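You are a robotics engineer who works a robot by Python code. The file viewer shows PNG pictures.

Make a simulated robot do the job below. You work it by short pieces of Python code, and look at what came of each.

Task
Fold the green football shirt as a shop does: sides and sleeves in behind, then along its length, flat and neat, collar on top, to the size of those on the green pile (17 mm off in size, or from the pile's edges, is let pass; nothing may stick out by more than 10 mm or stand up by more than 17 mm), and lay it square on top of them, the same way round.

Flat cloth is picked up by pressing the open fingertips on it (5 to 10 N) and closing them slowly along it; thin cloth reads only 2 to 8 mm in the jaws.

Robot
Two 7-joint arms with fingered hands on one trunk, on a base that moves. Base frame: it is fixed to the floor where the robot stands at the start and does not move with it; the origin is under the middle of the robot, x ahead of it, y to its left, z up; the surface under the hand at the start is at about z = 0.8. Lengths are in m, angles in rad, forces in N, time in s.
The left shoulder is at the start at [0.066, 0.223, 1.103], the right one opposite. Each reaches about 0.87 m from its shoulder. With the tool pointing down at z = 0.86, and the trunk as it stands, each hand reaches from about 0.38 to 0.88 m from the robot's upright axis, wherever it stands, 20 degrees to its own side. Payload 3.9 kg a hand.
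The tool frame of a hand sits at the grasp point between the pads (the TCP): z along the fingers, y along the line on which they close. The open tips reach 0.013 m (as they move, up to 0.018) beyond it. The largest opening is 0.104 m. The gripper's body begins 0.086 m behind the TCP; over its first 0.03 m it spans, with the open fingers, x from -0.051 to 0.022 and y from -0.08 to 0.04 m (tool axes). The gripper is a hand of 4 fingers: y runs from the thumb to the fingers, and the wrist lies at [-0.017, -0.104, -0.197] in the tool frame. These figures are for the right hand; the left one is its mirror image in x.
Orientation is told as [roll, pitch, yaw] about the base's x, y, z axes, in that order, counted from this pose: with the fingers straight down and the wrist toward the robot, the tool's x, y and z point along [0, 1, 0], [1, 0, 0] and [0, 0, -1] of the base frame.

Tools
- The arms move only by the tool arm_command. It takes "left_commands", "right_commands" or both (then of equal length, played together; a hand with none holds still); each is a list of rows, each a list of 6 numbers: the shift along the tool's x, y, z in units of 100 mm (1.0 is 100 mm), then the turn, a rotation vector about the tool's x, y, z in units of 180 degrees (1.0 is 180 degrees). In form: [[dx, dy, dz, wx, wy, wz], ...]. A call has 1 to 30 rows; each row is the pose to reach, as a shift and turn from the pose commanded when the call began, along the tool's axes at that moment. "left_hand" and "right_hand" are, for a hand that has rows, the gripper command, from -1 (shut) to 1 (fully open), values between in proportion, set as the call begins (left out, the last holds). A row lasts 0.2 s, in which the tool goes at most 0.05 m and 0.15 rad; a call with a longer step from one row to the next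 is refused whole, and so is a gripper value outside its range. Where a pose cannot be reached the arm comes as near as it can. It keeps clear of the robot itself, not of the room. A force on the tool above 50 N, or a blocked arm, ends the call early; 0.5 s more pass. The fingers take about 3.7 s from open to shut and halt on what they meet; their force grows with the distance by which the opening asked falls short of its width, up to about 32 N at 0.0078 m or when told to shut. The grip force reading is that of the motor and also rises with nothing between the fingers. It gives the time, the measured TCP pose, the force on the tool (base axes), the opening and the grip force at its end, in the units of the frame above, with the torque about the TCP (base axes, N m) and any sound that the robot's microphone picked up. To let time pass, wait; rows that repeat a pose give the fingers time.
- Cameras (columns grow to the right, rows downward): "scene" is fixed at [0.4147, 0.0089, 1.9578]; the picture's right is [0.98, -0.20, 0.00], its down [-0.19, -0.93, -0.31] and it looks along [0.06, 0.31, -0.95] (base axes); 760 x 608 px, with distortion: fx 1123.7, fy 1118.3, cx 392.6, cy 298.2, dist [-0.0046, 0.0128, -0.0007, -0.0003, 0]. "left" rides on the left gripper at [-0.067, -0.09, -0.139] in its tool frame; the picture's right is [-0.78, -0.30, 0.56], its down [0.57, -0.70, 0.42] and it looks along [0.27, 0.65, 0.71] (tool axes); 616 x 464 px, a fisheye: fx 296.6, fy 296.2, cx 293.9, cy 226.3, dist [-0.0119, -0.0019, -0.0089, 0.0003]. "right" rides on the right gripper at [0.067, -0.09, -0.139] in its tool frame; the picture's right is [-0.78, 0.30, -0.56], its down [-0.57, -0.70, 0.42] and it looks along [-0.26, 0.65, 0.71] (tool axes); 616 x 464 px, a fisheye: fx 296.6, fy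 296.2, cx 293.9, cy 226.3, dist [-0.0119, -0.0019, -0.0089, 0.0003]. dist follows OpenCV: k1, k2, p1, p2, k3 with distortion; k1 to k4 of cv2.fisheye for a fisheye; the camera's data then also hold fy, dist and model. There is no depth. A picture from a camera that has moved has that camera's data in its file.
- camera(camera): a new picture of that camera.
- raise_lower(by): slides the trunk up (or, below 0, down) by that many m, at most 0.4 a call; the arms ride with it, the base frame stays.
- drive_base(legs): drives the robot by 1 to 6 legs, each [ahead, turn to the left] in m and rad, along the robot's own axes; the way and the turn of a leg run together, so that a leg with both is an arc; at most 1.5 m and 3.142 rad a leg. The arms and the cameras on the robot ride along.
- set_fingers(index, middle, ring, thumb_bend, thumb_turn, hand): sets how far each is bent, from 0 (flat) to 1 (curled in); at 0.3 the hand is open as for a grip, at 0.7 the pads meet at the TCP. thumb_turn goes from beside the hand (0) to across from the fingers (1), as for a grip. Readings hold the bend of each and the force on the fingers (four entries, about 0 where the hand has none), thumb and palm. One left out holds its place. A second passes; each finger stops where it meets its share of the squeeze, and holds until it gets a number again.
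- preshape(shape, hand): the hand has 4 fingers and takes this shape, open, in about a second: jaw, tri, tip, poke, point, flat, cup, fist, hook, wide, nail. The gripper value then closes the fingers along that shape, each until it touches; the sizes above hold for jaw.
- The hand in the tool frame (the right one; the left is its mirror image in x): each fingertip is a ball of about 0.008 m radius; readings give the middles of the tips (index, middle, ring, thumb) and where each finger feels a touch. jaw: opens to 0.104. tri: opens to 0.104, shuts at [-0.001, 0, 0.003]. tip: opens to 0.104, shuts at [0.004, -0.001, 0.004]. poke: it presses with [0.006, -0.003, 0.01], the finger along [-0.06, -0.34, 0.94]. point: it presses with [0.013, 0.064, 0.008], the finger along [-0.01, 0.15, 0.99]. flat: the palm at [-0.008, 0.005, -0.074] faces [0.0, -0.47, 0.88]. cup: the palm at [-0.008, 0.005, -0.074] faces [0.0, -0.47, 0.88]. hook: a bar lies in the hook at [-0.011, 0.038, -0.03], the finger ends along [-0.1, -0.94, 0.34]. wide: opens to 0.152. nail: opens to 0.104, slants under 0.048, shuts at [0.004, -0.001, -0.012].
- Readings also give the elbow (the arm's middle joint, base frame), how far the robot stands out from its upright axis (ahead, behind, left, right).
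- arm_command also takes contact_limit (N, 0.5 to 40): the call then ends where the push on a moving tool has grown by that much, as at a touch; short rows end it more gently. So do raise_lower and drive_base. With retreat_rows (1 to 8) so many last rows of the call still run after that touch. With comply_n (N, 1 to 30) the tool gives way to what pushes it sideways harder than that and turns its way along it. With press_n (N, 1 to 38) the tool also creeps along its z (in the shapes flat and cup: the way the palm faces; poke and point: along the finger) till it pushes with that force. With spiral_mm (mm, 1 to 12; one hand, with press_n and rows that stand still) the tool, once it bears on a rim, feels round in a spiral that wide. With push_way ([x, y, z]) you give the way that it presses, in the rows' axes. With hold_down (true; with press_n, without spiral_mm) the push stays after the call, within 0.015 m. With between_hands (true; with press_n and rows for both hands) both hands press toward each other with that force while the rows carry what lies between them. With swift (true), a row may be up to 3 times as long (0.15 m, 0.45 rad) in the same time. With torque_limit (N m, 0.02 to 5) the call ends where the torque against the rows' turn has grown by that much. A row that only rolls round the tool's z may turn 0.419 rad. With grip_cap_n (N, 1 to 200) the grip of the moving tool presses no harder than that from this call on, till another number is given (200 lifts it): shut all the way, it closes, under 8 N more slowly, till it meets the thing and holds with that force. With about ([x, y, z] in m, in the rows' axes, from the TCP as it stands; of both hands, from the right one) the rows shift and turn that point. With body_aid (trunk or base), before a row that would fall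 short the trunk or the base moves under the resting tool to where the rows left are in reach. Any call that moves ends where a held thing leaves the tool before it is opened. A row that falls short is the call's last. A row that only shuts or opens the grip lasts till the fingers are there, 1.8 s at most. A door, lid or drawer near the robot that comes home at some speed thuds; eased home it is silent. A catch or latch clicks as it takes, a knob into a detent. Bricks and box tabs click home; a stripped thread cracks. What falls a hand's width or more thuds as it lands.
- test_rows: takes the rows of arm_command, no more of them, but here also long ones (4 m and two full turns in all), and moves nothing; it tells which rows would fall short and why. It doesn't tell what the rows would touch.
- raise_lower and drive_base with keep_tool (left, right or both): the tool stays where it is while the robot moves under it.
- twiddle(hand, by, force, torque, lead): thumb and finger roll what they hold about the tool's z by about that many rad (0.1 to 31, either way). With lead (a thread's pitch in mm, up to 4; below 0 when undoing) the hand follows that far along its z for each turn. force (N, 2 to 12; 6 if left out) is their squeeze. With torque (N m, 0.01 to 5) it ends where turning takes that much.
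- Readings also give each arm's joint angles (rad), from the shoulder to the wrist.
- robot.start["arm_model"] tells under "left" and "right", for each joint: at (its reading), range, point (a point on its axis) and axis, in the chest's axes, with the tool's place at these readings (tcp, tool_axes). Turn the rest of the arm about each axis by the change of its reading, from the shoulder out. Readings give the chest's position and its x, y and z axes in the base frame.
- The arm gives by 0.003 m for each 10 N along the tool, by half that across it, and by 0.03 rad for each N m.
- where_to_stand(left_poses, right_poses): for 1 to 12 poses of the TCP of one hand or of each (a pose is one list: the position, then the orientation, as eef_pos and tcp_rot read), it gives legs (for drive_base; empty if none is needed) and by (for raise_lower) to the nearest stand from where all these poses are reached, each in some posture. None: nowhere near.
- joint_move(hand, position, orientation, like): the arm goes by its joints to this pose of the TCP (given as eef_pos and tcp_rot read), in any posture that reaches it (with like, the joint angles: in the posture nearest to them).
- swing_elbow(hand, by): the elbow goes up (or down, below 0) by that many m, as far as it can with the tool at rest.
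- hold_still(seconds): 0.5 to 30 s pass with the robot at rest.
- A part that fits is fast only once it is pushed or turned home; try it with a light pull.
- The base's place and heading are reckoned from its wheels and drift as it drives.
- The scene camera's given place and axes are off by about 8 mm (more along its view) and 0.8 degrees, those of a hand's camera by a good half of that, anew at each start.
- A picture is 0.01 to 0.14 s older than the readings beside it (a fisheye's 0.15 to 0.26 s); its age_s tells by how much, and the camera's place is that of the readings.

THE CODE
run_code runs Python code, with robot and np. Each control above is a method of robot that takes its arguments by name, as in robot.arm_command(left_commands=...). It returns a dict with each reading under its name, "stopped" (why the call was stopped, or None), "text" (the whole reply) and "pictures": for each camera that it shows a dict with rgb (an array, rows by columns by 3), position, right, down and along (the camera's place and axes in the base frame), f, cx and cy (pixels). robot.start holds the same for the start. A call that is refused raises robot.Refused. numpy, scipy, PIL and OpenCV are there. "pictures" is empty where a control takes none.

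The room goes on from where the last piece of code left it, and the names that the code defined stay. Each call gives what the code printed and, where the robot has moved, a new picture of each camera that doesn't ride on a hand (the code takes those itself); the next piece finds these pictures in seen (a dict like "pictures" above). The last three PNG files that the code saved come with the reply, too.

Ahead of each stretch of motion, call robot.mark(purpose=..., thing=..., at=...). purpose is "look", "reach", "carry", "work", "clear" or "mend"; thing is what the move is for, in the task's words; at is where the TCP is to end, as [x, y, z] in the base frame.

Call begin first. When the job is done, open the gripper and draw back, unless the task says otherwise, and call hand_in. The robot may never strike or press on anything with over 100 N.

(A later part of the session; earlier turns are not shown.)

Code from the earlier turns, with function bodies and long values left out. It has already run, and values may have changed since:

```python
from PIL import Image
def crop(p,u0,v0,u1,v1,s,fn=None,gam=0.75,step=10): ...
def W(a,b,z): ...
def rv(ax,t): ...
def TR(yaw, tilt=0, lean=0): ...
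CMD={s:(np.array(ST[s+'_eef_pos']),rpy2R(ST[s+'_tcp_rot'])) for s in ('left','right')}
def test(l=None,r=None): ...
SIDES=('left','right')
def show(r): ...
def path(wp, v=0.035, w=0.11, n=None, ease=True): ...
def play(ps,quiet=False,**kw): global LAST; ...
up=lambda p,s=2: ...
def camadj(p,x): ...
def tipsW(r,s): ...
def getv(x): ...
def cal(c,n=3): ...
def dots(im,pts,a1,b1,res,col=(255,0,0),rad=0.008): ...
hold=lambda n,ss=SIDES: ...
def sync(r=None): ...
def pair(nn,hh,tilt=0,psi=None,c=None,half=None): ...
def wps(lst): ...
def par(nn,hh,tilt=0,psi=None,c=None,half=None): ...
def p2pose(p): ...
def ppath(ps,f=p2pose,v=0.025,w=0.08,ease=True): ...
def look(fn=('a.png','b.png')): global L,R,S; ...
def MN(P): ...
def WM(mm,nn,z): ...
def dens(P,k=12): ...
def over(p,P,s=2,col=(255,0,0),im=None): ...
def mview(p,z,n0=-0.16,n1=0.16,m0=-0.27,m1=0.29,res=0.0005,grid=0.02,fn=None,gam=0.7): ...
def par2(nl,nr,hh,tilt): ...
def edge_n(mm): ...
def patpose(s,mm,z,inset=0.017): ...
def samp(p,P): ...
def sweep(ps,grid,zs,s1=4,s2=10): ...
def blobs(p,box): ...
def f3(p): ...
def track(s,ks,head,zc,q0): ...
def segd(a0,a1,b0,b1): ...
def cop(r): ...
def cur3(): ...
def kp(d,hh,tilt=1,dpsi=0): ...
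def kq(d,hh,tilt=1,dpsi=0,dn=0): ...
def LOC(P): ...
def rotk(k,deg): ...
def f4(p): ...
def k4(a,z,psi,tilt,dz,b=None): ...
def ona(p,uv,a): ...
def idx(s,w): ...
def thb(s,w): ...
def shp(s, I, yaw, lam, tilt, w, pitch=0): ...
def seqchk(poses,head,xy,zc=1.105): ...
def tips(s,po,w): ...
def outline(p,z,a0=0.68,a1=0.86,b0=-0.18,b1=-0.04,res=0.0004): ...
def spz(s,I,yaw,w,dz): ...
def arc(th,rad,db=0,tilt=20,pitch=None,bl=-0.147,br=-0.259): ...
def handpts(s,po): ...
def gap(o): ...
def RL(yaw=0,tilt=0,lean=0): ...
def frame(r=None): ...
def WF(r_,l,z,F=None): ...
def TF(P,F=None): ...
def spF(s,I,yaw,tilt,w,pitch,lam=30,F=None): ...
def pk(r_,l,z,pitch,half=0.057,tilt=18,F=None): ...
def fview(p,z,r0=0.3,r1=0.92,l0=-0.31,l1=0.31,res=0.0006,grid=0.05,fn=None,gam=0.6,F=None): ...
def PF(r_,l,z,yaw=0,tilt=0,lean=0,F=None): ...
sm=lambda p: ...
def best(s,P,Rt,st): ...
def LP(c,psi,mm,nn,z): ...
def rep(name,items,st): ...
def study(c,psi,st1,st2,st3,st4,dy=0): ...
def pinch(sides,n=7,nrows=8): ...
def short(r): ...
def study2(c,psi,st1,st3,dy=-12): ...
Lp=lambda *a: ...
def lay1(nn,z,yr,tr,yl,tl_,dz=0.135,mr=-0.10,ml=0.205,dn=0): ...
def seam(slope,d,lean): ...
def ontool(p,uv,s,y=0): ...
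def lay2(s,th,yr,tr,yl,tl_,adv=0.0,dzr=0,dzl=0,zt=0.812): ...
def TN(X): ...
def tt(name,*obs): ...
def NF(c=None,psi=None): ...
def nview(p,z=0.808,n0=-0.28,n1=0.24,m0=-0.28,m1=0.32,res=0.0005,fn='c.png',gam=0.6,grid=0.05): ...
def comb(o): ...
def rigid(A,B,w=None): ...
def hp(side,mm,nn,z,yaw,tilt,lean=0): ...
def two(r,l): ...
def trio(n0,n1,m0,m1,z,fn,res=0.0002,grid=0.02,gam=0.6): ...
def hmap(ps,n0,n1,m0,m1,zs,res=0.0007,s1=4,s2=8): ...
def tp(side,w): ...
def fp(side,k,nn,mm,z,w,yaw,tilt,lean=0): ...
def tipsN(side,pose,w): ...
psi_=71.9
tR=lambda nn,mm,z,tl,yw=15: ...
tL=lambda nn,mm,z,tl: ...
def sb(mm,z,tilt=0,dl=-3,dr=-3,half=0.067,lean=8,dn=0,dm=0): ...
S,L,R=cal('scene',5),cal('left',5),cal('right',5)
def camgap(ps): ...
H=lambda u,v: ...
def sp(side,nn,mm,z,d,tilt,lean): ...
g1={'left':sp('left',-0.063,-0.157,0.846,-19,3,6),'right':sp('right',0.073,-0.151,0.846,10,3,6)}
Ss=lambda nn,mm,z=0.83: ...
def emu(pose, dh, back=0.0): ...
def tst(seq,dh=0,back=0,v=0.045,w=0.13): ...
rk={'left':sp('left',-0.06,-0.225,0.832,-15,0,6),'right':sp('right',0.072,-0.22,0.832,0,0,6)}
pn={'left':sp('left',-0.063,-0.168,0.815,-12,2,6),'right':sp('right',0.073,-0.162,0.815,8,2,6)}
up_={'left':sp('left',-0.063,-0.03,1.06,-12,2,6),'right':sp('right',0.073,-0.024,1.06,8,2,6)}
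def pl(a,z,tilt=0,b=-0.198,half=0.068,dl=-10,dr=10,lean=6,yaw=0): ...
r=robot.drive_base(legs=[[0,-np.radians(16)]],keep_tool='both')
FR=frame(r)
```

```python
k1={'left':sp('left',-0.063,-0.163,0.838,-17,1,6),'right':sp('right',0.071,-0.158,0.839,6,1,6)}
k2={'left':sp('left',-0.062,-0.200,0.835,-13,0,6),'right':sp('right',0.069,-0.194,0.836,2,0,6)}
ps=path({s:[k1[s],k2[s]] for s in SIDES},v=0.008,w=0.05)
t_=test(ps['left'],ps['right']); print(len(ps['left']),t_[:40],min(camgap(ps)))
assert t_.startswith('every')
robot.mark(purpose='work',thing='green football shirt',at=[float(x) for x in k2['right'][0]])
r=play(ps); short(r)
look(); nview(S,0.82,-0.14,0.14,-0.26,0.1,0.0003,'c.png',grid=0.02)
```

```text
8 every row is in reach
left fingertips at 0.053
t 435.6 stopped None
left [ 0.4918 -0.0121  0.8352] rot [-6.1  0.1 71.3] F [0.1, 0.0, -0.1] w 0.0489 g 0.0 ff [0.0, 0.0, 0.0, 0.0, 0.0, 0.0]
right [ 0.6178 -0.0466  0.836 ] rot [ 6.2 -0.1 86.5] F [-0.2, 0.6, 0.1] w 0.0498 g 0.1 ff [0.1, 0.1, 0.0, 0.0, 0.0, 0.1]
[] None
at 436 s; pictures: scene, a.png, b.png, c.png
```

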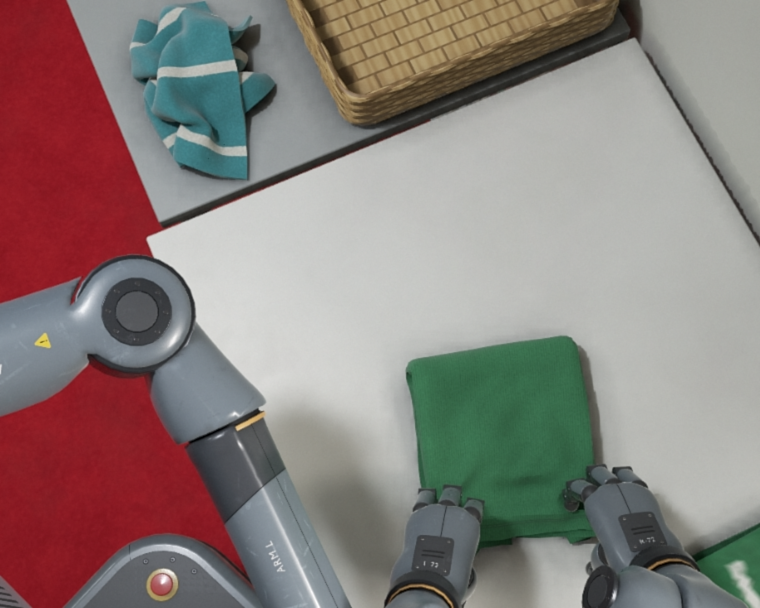

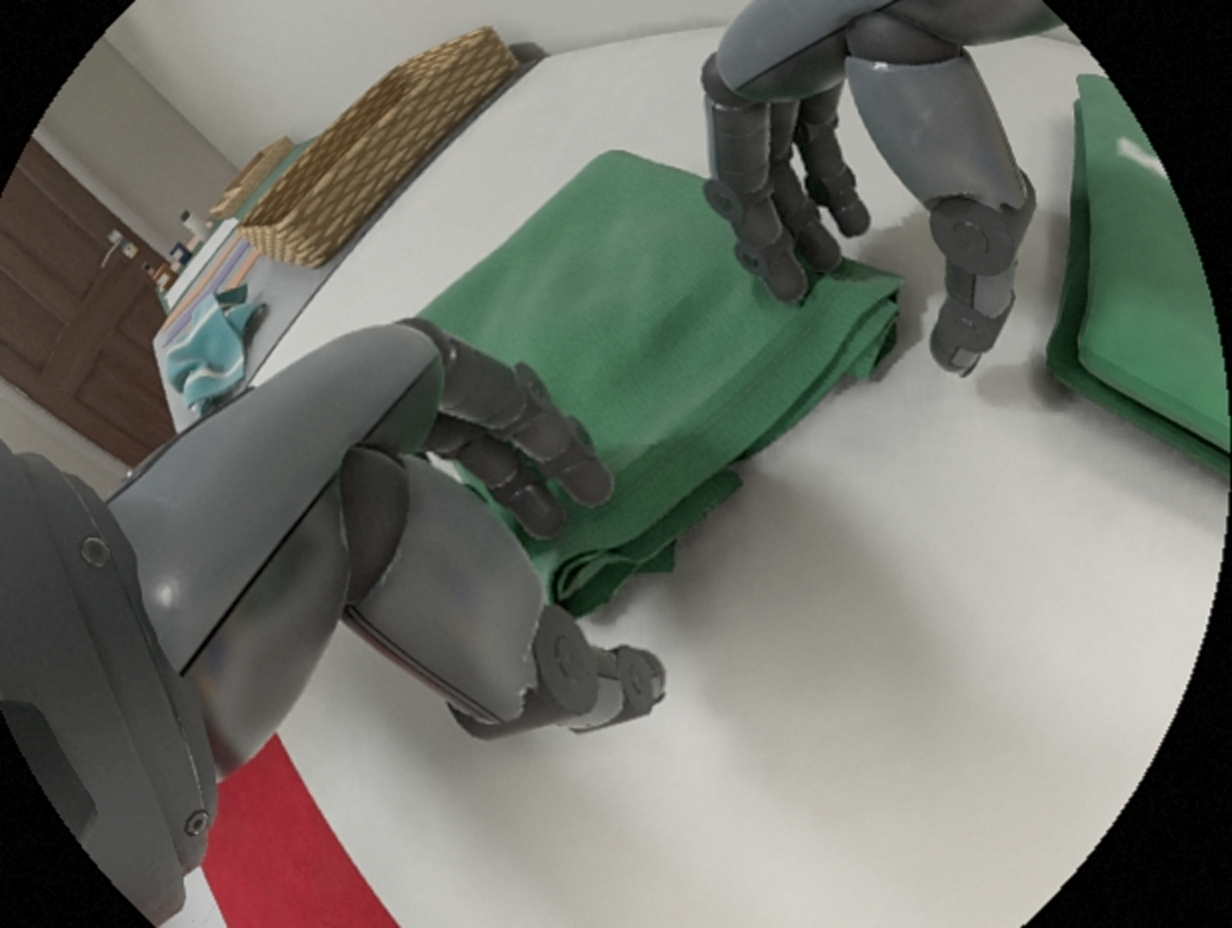

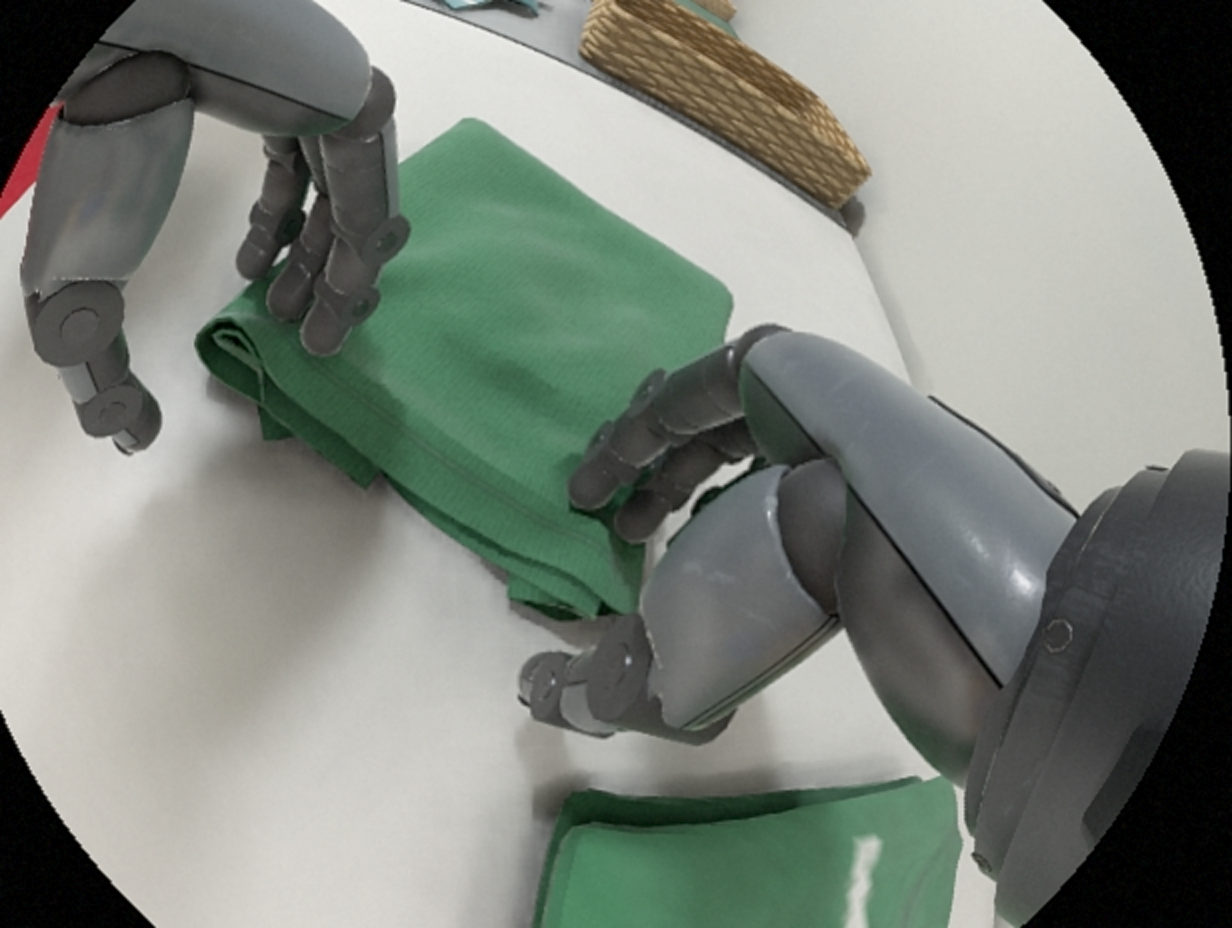

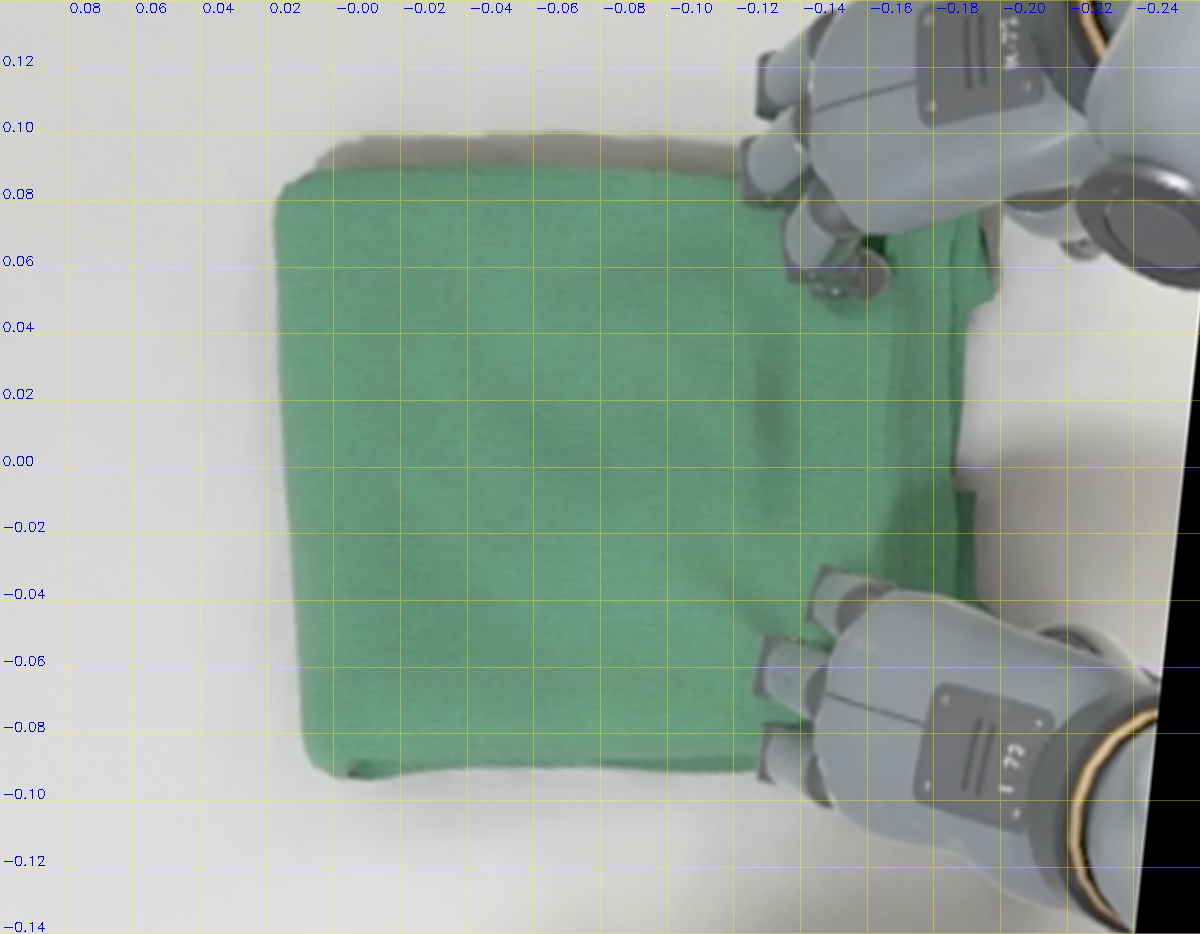

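```python
def fpose(side,nn,mm,zb,d,tilt,lean=6,w=0.05,k=1):
    # pose with fingertip k's centre at (nn,mm) and its underside at zb
    Rm=TR(psi_+d,tilt,lean if side=='left' else -lean); return (Lp(mm,nn,zb+0.008)-Rm@tp(side,w)[k],Rm)
for s in SIDES: print(s,tipsN(s,CMD[s],0.05))
S0,L0,R0_=S,L,R
k1={'left':fpose('left',-0.065,-0.164,0.818,-10,-6,3),'right':fpose('right',0.076,-0.159,0.819,2,-6,3)}
k2={'left':fpose('left',-0.065,-0.146,0.819,-10,-10,3),'right':fpose('right',0.076,-0.141,0.820,2,-10,3)}
for s in SIDES: print(s,tipsN(s,k2[s],0.05))
ps=path({s:[k1[s],k2[s]] for s in SIDES},v=0.005,w=0.05)
t_=test(ps['left'],ps['right']); print(len(ps['left']),t_[:140],min(camgap(ps)))
```

```text
left [[-0.045 -0.171  0.832]
 [-0.065 -0.165  0.829]
 [-0.086 -0.161  0.831]
 [-0.069 -0.233  0.832]]
right [[ 0.058 -0.162  0.833]
 [ 0.078 -0.161  0.83 ]
 [ 0.1   -0.16   0.832]
 [ 0.07  -0.228  0.833]]
left [[-0.045 -0.15   0.829]
 [-0.065 -0.146  0.827]
 [-0.086 -0.142  0.83 ]
 [-0.066 -0.212  0.841]]
right [[ 0.056 -0.142  0.83 ]
 [ 0.076 -0.141  0.828]
 [ 0.098 -0.14   0.831]
 [ 0.067 -0.206  0.842]]
8 every row is in reach
left fingertips at the last pose, as now bent (base frame): [[0.505, 0.144, 0.829], [0.485, 0.149, 0.828], [0.465, 0.1 0.025
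at 436 s; pictures: scene
```

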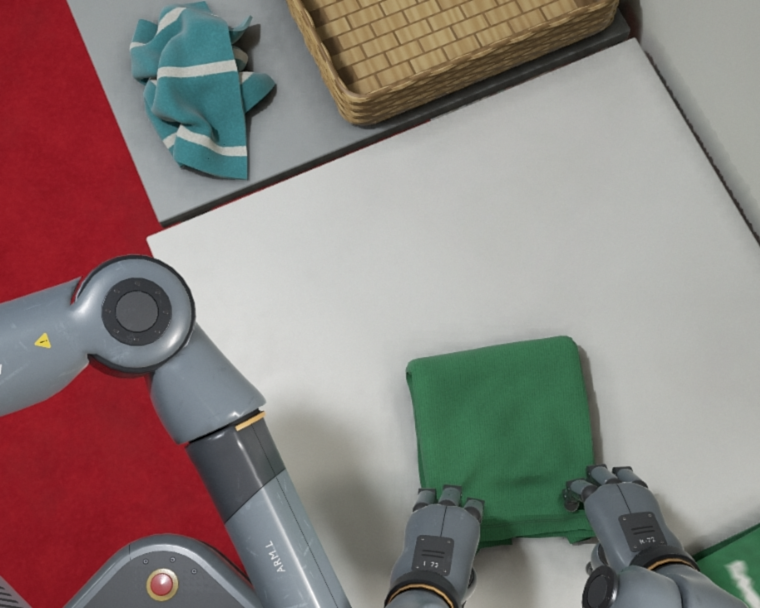

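```python
k1={'left':fpose('left',-0.064,-0.164,0.817,-14,-6,5),'right':fpose('right',0.076,-0.159,0.818,5,-6,5)}
k2={'left':fpose('left',-0.064,-0.146,0.818,-15,-10,5),'right':fpose('right',0.076,-0.141,0.819,6,-10,5)}
ps=path({s:[k1[s],k2[s]] for s in SIDES},v=0.005,w=0.05)
t_=test(ps['left'],ps['right']); print(len(ps['left']),t_[:40],min(camgap(ps)))
assert t_.startswith('every') and min(camgap(ps))>0.04
robot.mark(purpose='mend',thing='green football shirt',at=[float(x) for x in k2['right'][0]])
r=play(ps); short(r)
look(); nview(S,0.82,-0.14,0.14,-0.26,0.1,0.0003,'c.png',grid=0.02)
```

```text
8 every row is in reach
left fingertips at 0.048
t 437.4 stopped None
left [0.4984 0.0074 0.837 ] rot [-4.8 10.  69.7] F [0.0, -0.4, -0.1] w 0.0487 g 0.1 ff [0.0, 0.1, 0.0, 0.1, 0.1, 0.0]
right [ 0.6246 -0.0279  0.838 ] rot [ 5.2 10.  90.4] F [-0.2, 0.1, 0.3] w 0.0498 g 0.1 ff [0.0, 0.0, 0.0, 0.1, 0.0, 0.1]
[] None
at 437 s; pictures: scene, a.png, b.png, c.png
```

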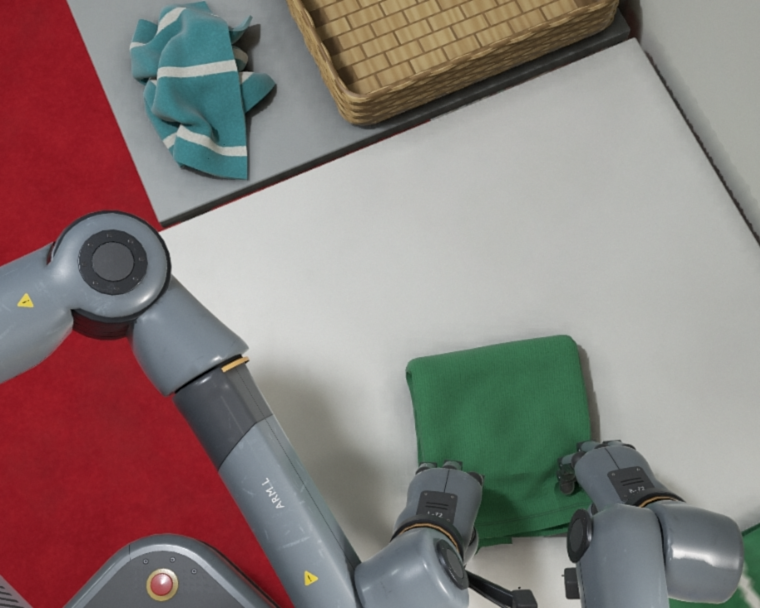

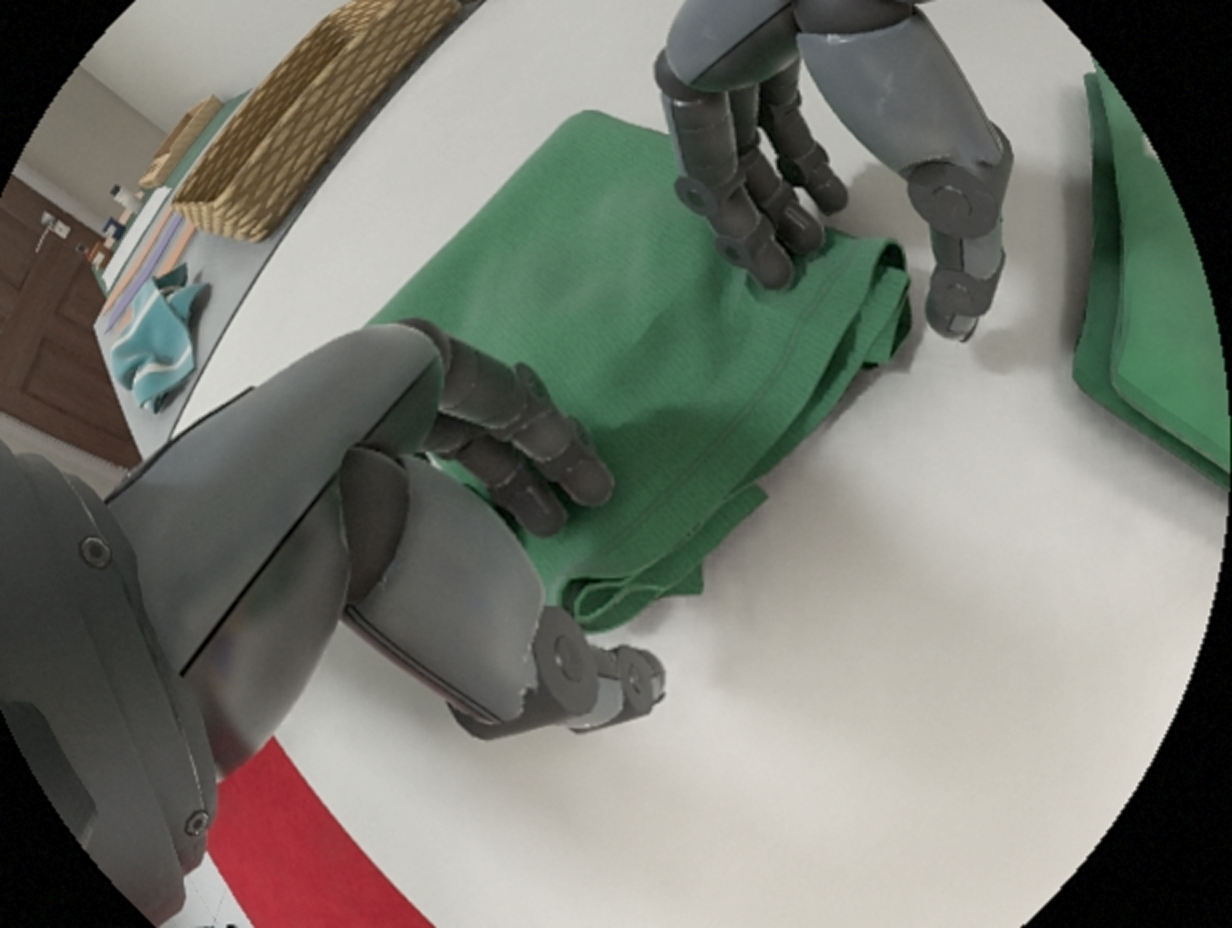

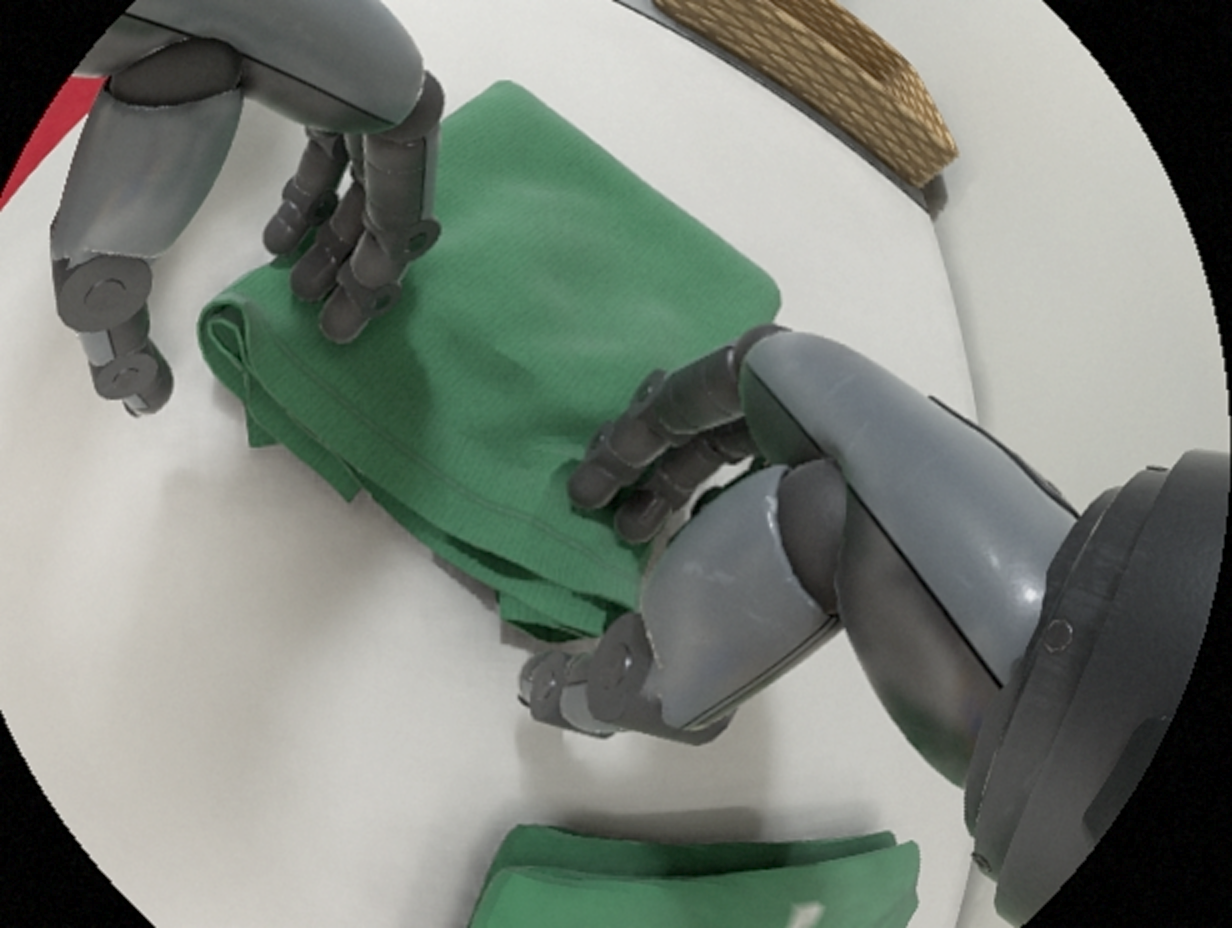

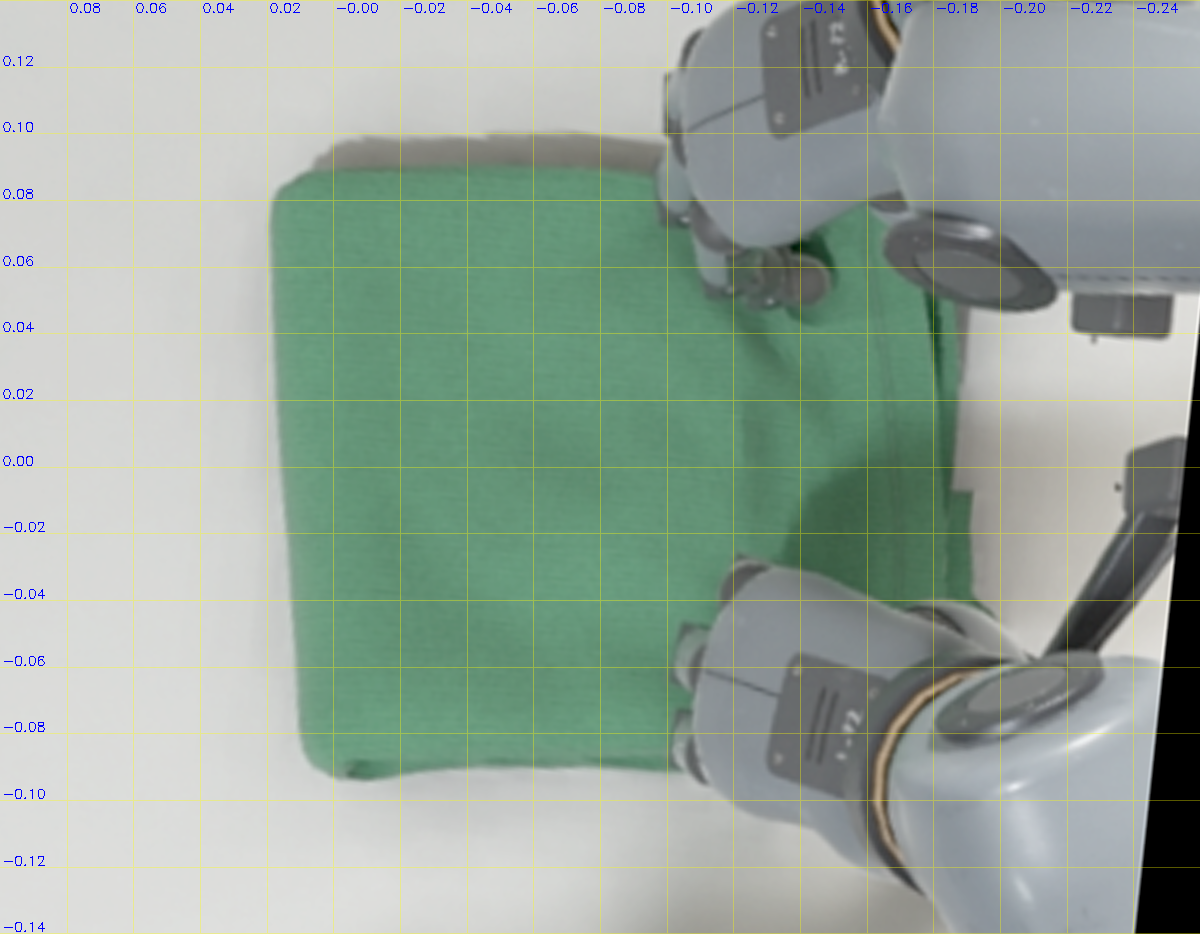

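```python
def feats():
    trio(-0.11,0.11,-0.215,-0.13,0.808,'b.png',res=0.0002,grid=0.02)
k1={'left':fpose('left',-0.064,-0.143,0.8125,-15,-10,5),'right':fpose('right',0.076,-0.138,0.8135,6,-10,5)}
k2={'left':fpose('left',-0.064,-0.128,0.8125,-15,-10,5),'right':fpose('right',0.076,-0.123,0.8135,6,-10,5)}
trio(-0.11,0.11,-0.215,-0.13,0.808,'d.png',res=0.0003,grid=0.02)
ps=path({s:[k1[s],k2[s]] for s in SIDES},v=0.004,w=0.05)
t_=test(ps['left'],ps['right']); print(len(ps['left']),t_[:40],min(camgap(ps)))
assert t_.startswith('every') and min(camgap(ps))>0.04
robot.mark(purpose='mend',thing='green football shirt',at=[float(x) for x in k2['right'][0]])
r=play(ps); short(r)
look(); trio(-0.11,0.11,-0.215,-0.13,0.808,'e.png',res=0.0003,grid=0.02)
im=np.hstack([np.asarray(Image.open('d.png')),np.asarray(Image.open('e.png'))]); Image.fromarray(im).save('d.png')
Image.open('b.png').save('b.png')
nview(S,0.82,-0.14,0.14,-0.26,0.1,0.0003,'c.png',grid=0.02)
```

```text
7 every row is in reach
left fingertips at 0.048
t 439.1 stopped None
left [0.5039 0.0245 0.8315] rot [-4.8  9.9 69.7] F [-0.1, -0.4, 0.2] w 0.0486 g 0.0 ff [0.0, 0.0, 0.0, 0.0, 0.0, 0.1]
right [ 0.6297 -0.0098  0.8327] rot [ 5.2  9.9 90.4] F [-0.1, -0.2, 1.0] w 0.0496 g 0.0 ff [0.1, 0.0, 0.0, 0.1, 0.0, 0.0]
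[] None
at 439 s; pictures: scene, d.png, b.png, c.png
```

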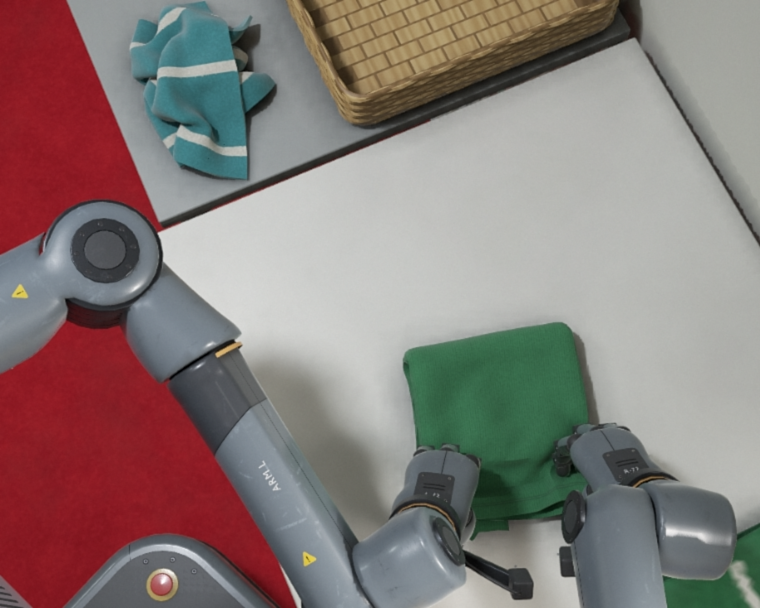

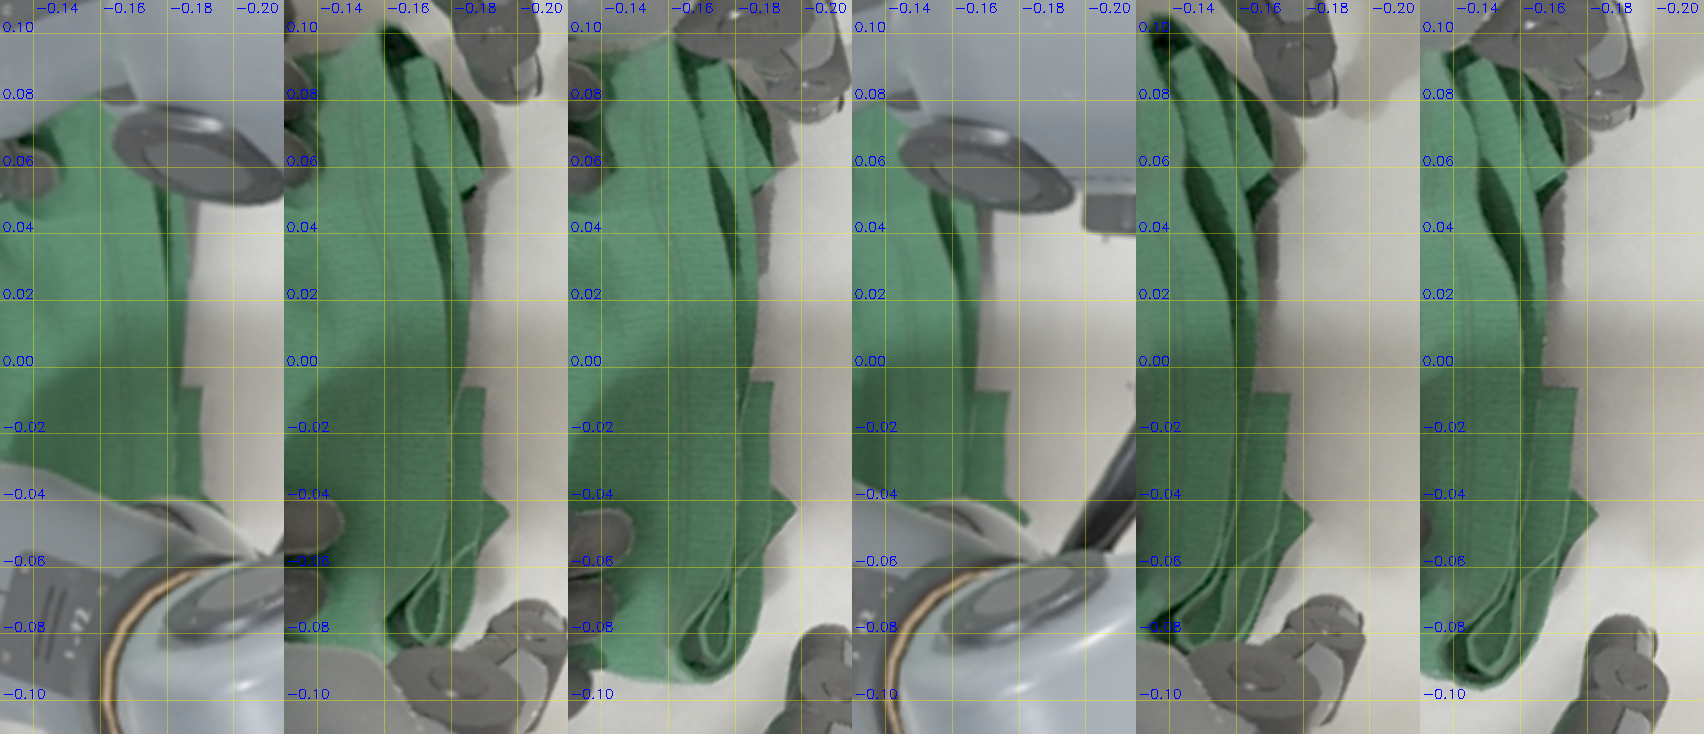

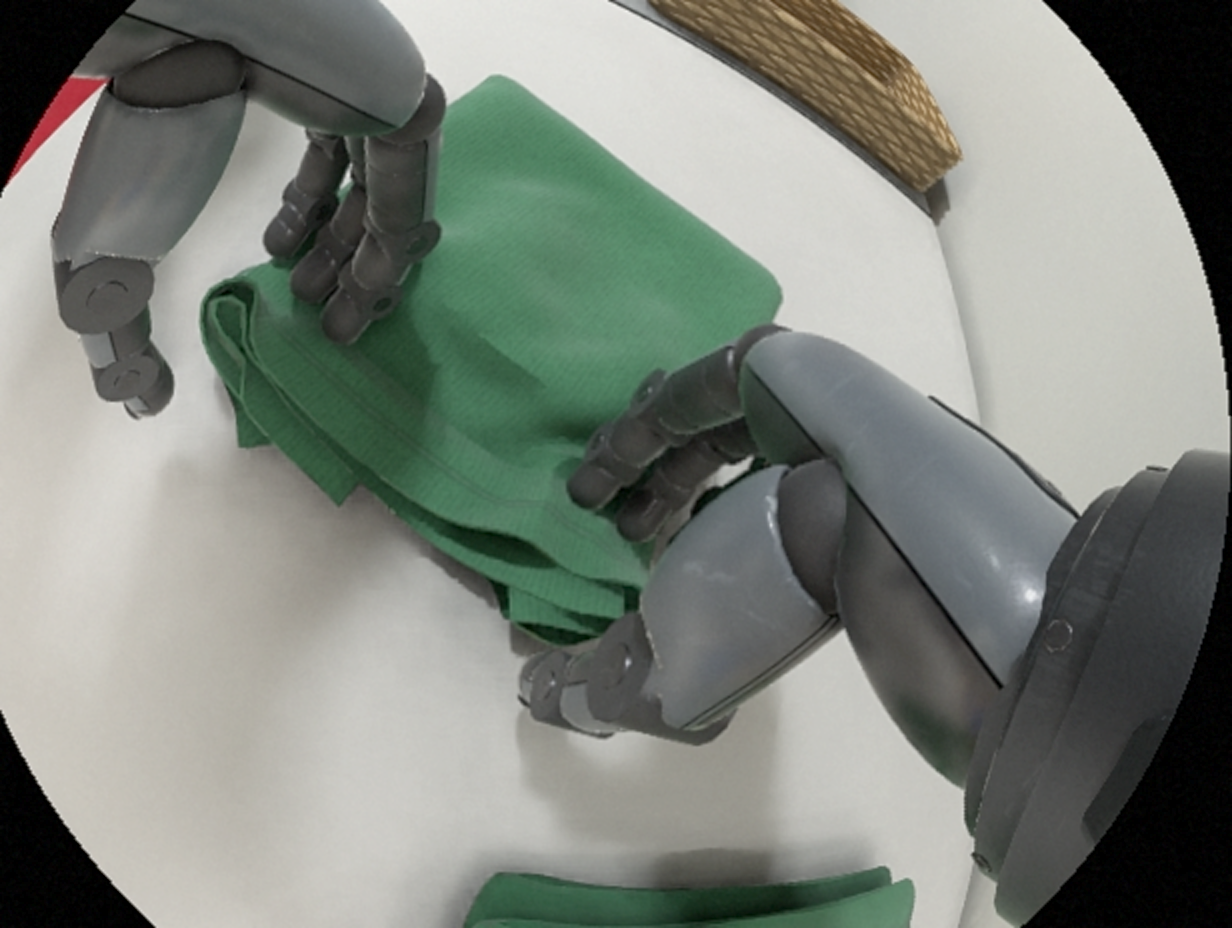

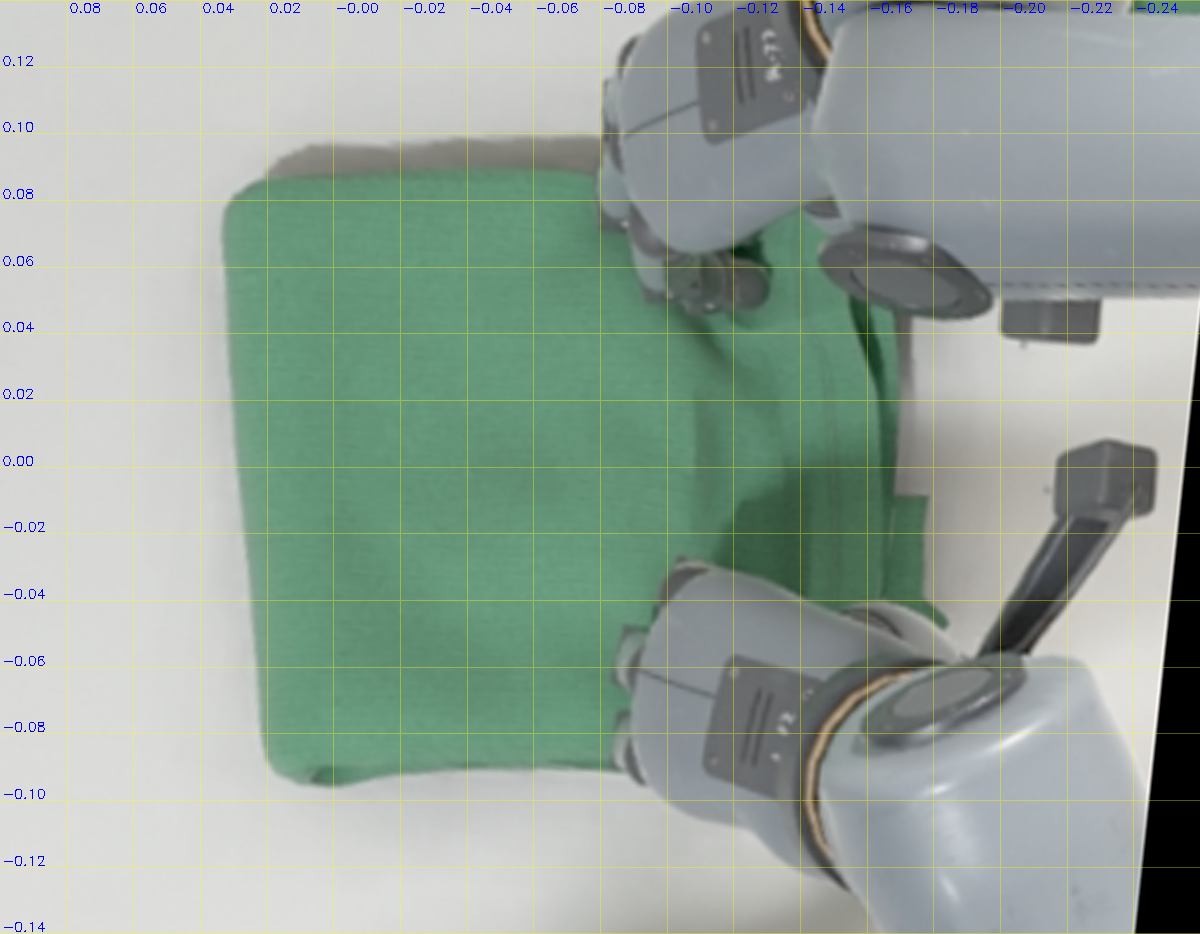

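```python
def span(side,nn,mm,zt,zf,d,lean,w):
    # thumb centre at (nn,mm), its underside at zt; lowest finger's underside at zf
    bestp=None
    for tilt in np.arange(-15,25,0.25):
        P=fpose(side,nn,mm,zt,d,tilt,lean,w,k=3); t=np.array([P[0]+P[1]@x for x in tp(side,w)])
        e=abs(t[:3,2].min()-0.008-zf)
        if bestp is None or e<bestp[0]: bestp=(e,tilt,P)
    return bestp[2],bestp[1]
pa,ta=span('left',-0.046,-0.188,0.808,0.8160,-5,3,0.05); pb,tb=span('left',-0.046,-0.188,0.804,0.8125,-5,3,0.08)
print(ta,tb); print(tipsN('left',pa,0.05)); print(tipsN('left',pb,0.08))
upz=lambda P,dz:(P[0]+np.array([0,0,dz]),P[1])
rr=sp('right',0.105,-0.16,0.865,10,0,6)
ps=path({'left':[upz(CMD['left'],0.016),upz(pa,0.022),pa],'right':[upz(CMD['right'],0.016),upz(rr,-0.003),rr]},v=0.014,w=0.08)
t_=test(ps['left'],ps['right']); print(len(ps['left']),t_[:40],min(camgap(ps)))
assert t_.startswith('every') and min(camgap(ps))>0.04
robot.mark(purpose='mend',thing='green football shirt',at=[float(x) for x in pa[0]])
r=play(ps); short(r)
look(); crop(R,60,130,260,290,5,'c.png',0.55,20)
```

```text
8.75 6.5
[[-0.031 -0.124  0.826]
 [-0.051 -0.121  0.824]
 [-0.073 -0.12   0.827]
 [-0.046 -0.188  0.816]]
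[[-0.027 -0.094  0.822]
 [-0.048 -0.092  0.821]
 [-0.071 -0.09   0.823]
 [-0.046 -0.188  0.812]]
10 every row is in reach
left fingertips at 0.048
t 441.4 stopped None
left [0.5241 0.0243 0.824 ] rot [-3.  -8.8 79.6] F [0.1, 0.0, 0.2] w 0.0486 g 0.0 ff [0.0, 0.0, 0.0, 0.0, 0.0, 0.0]
right [ 0.6633 -0.0264  0.8648] rot [ 5.9  0.2 94.2] F [-0.2, 0.5, 0.0] w 0.0496 g 0.0 ff [0.0, 0.0, 0.1, 0.0, 0.0, 0.0]
[] None
at 441 s; pictures: scene, a.png, b.png, c.png
```

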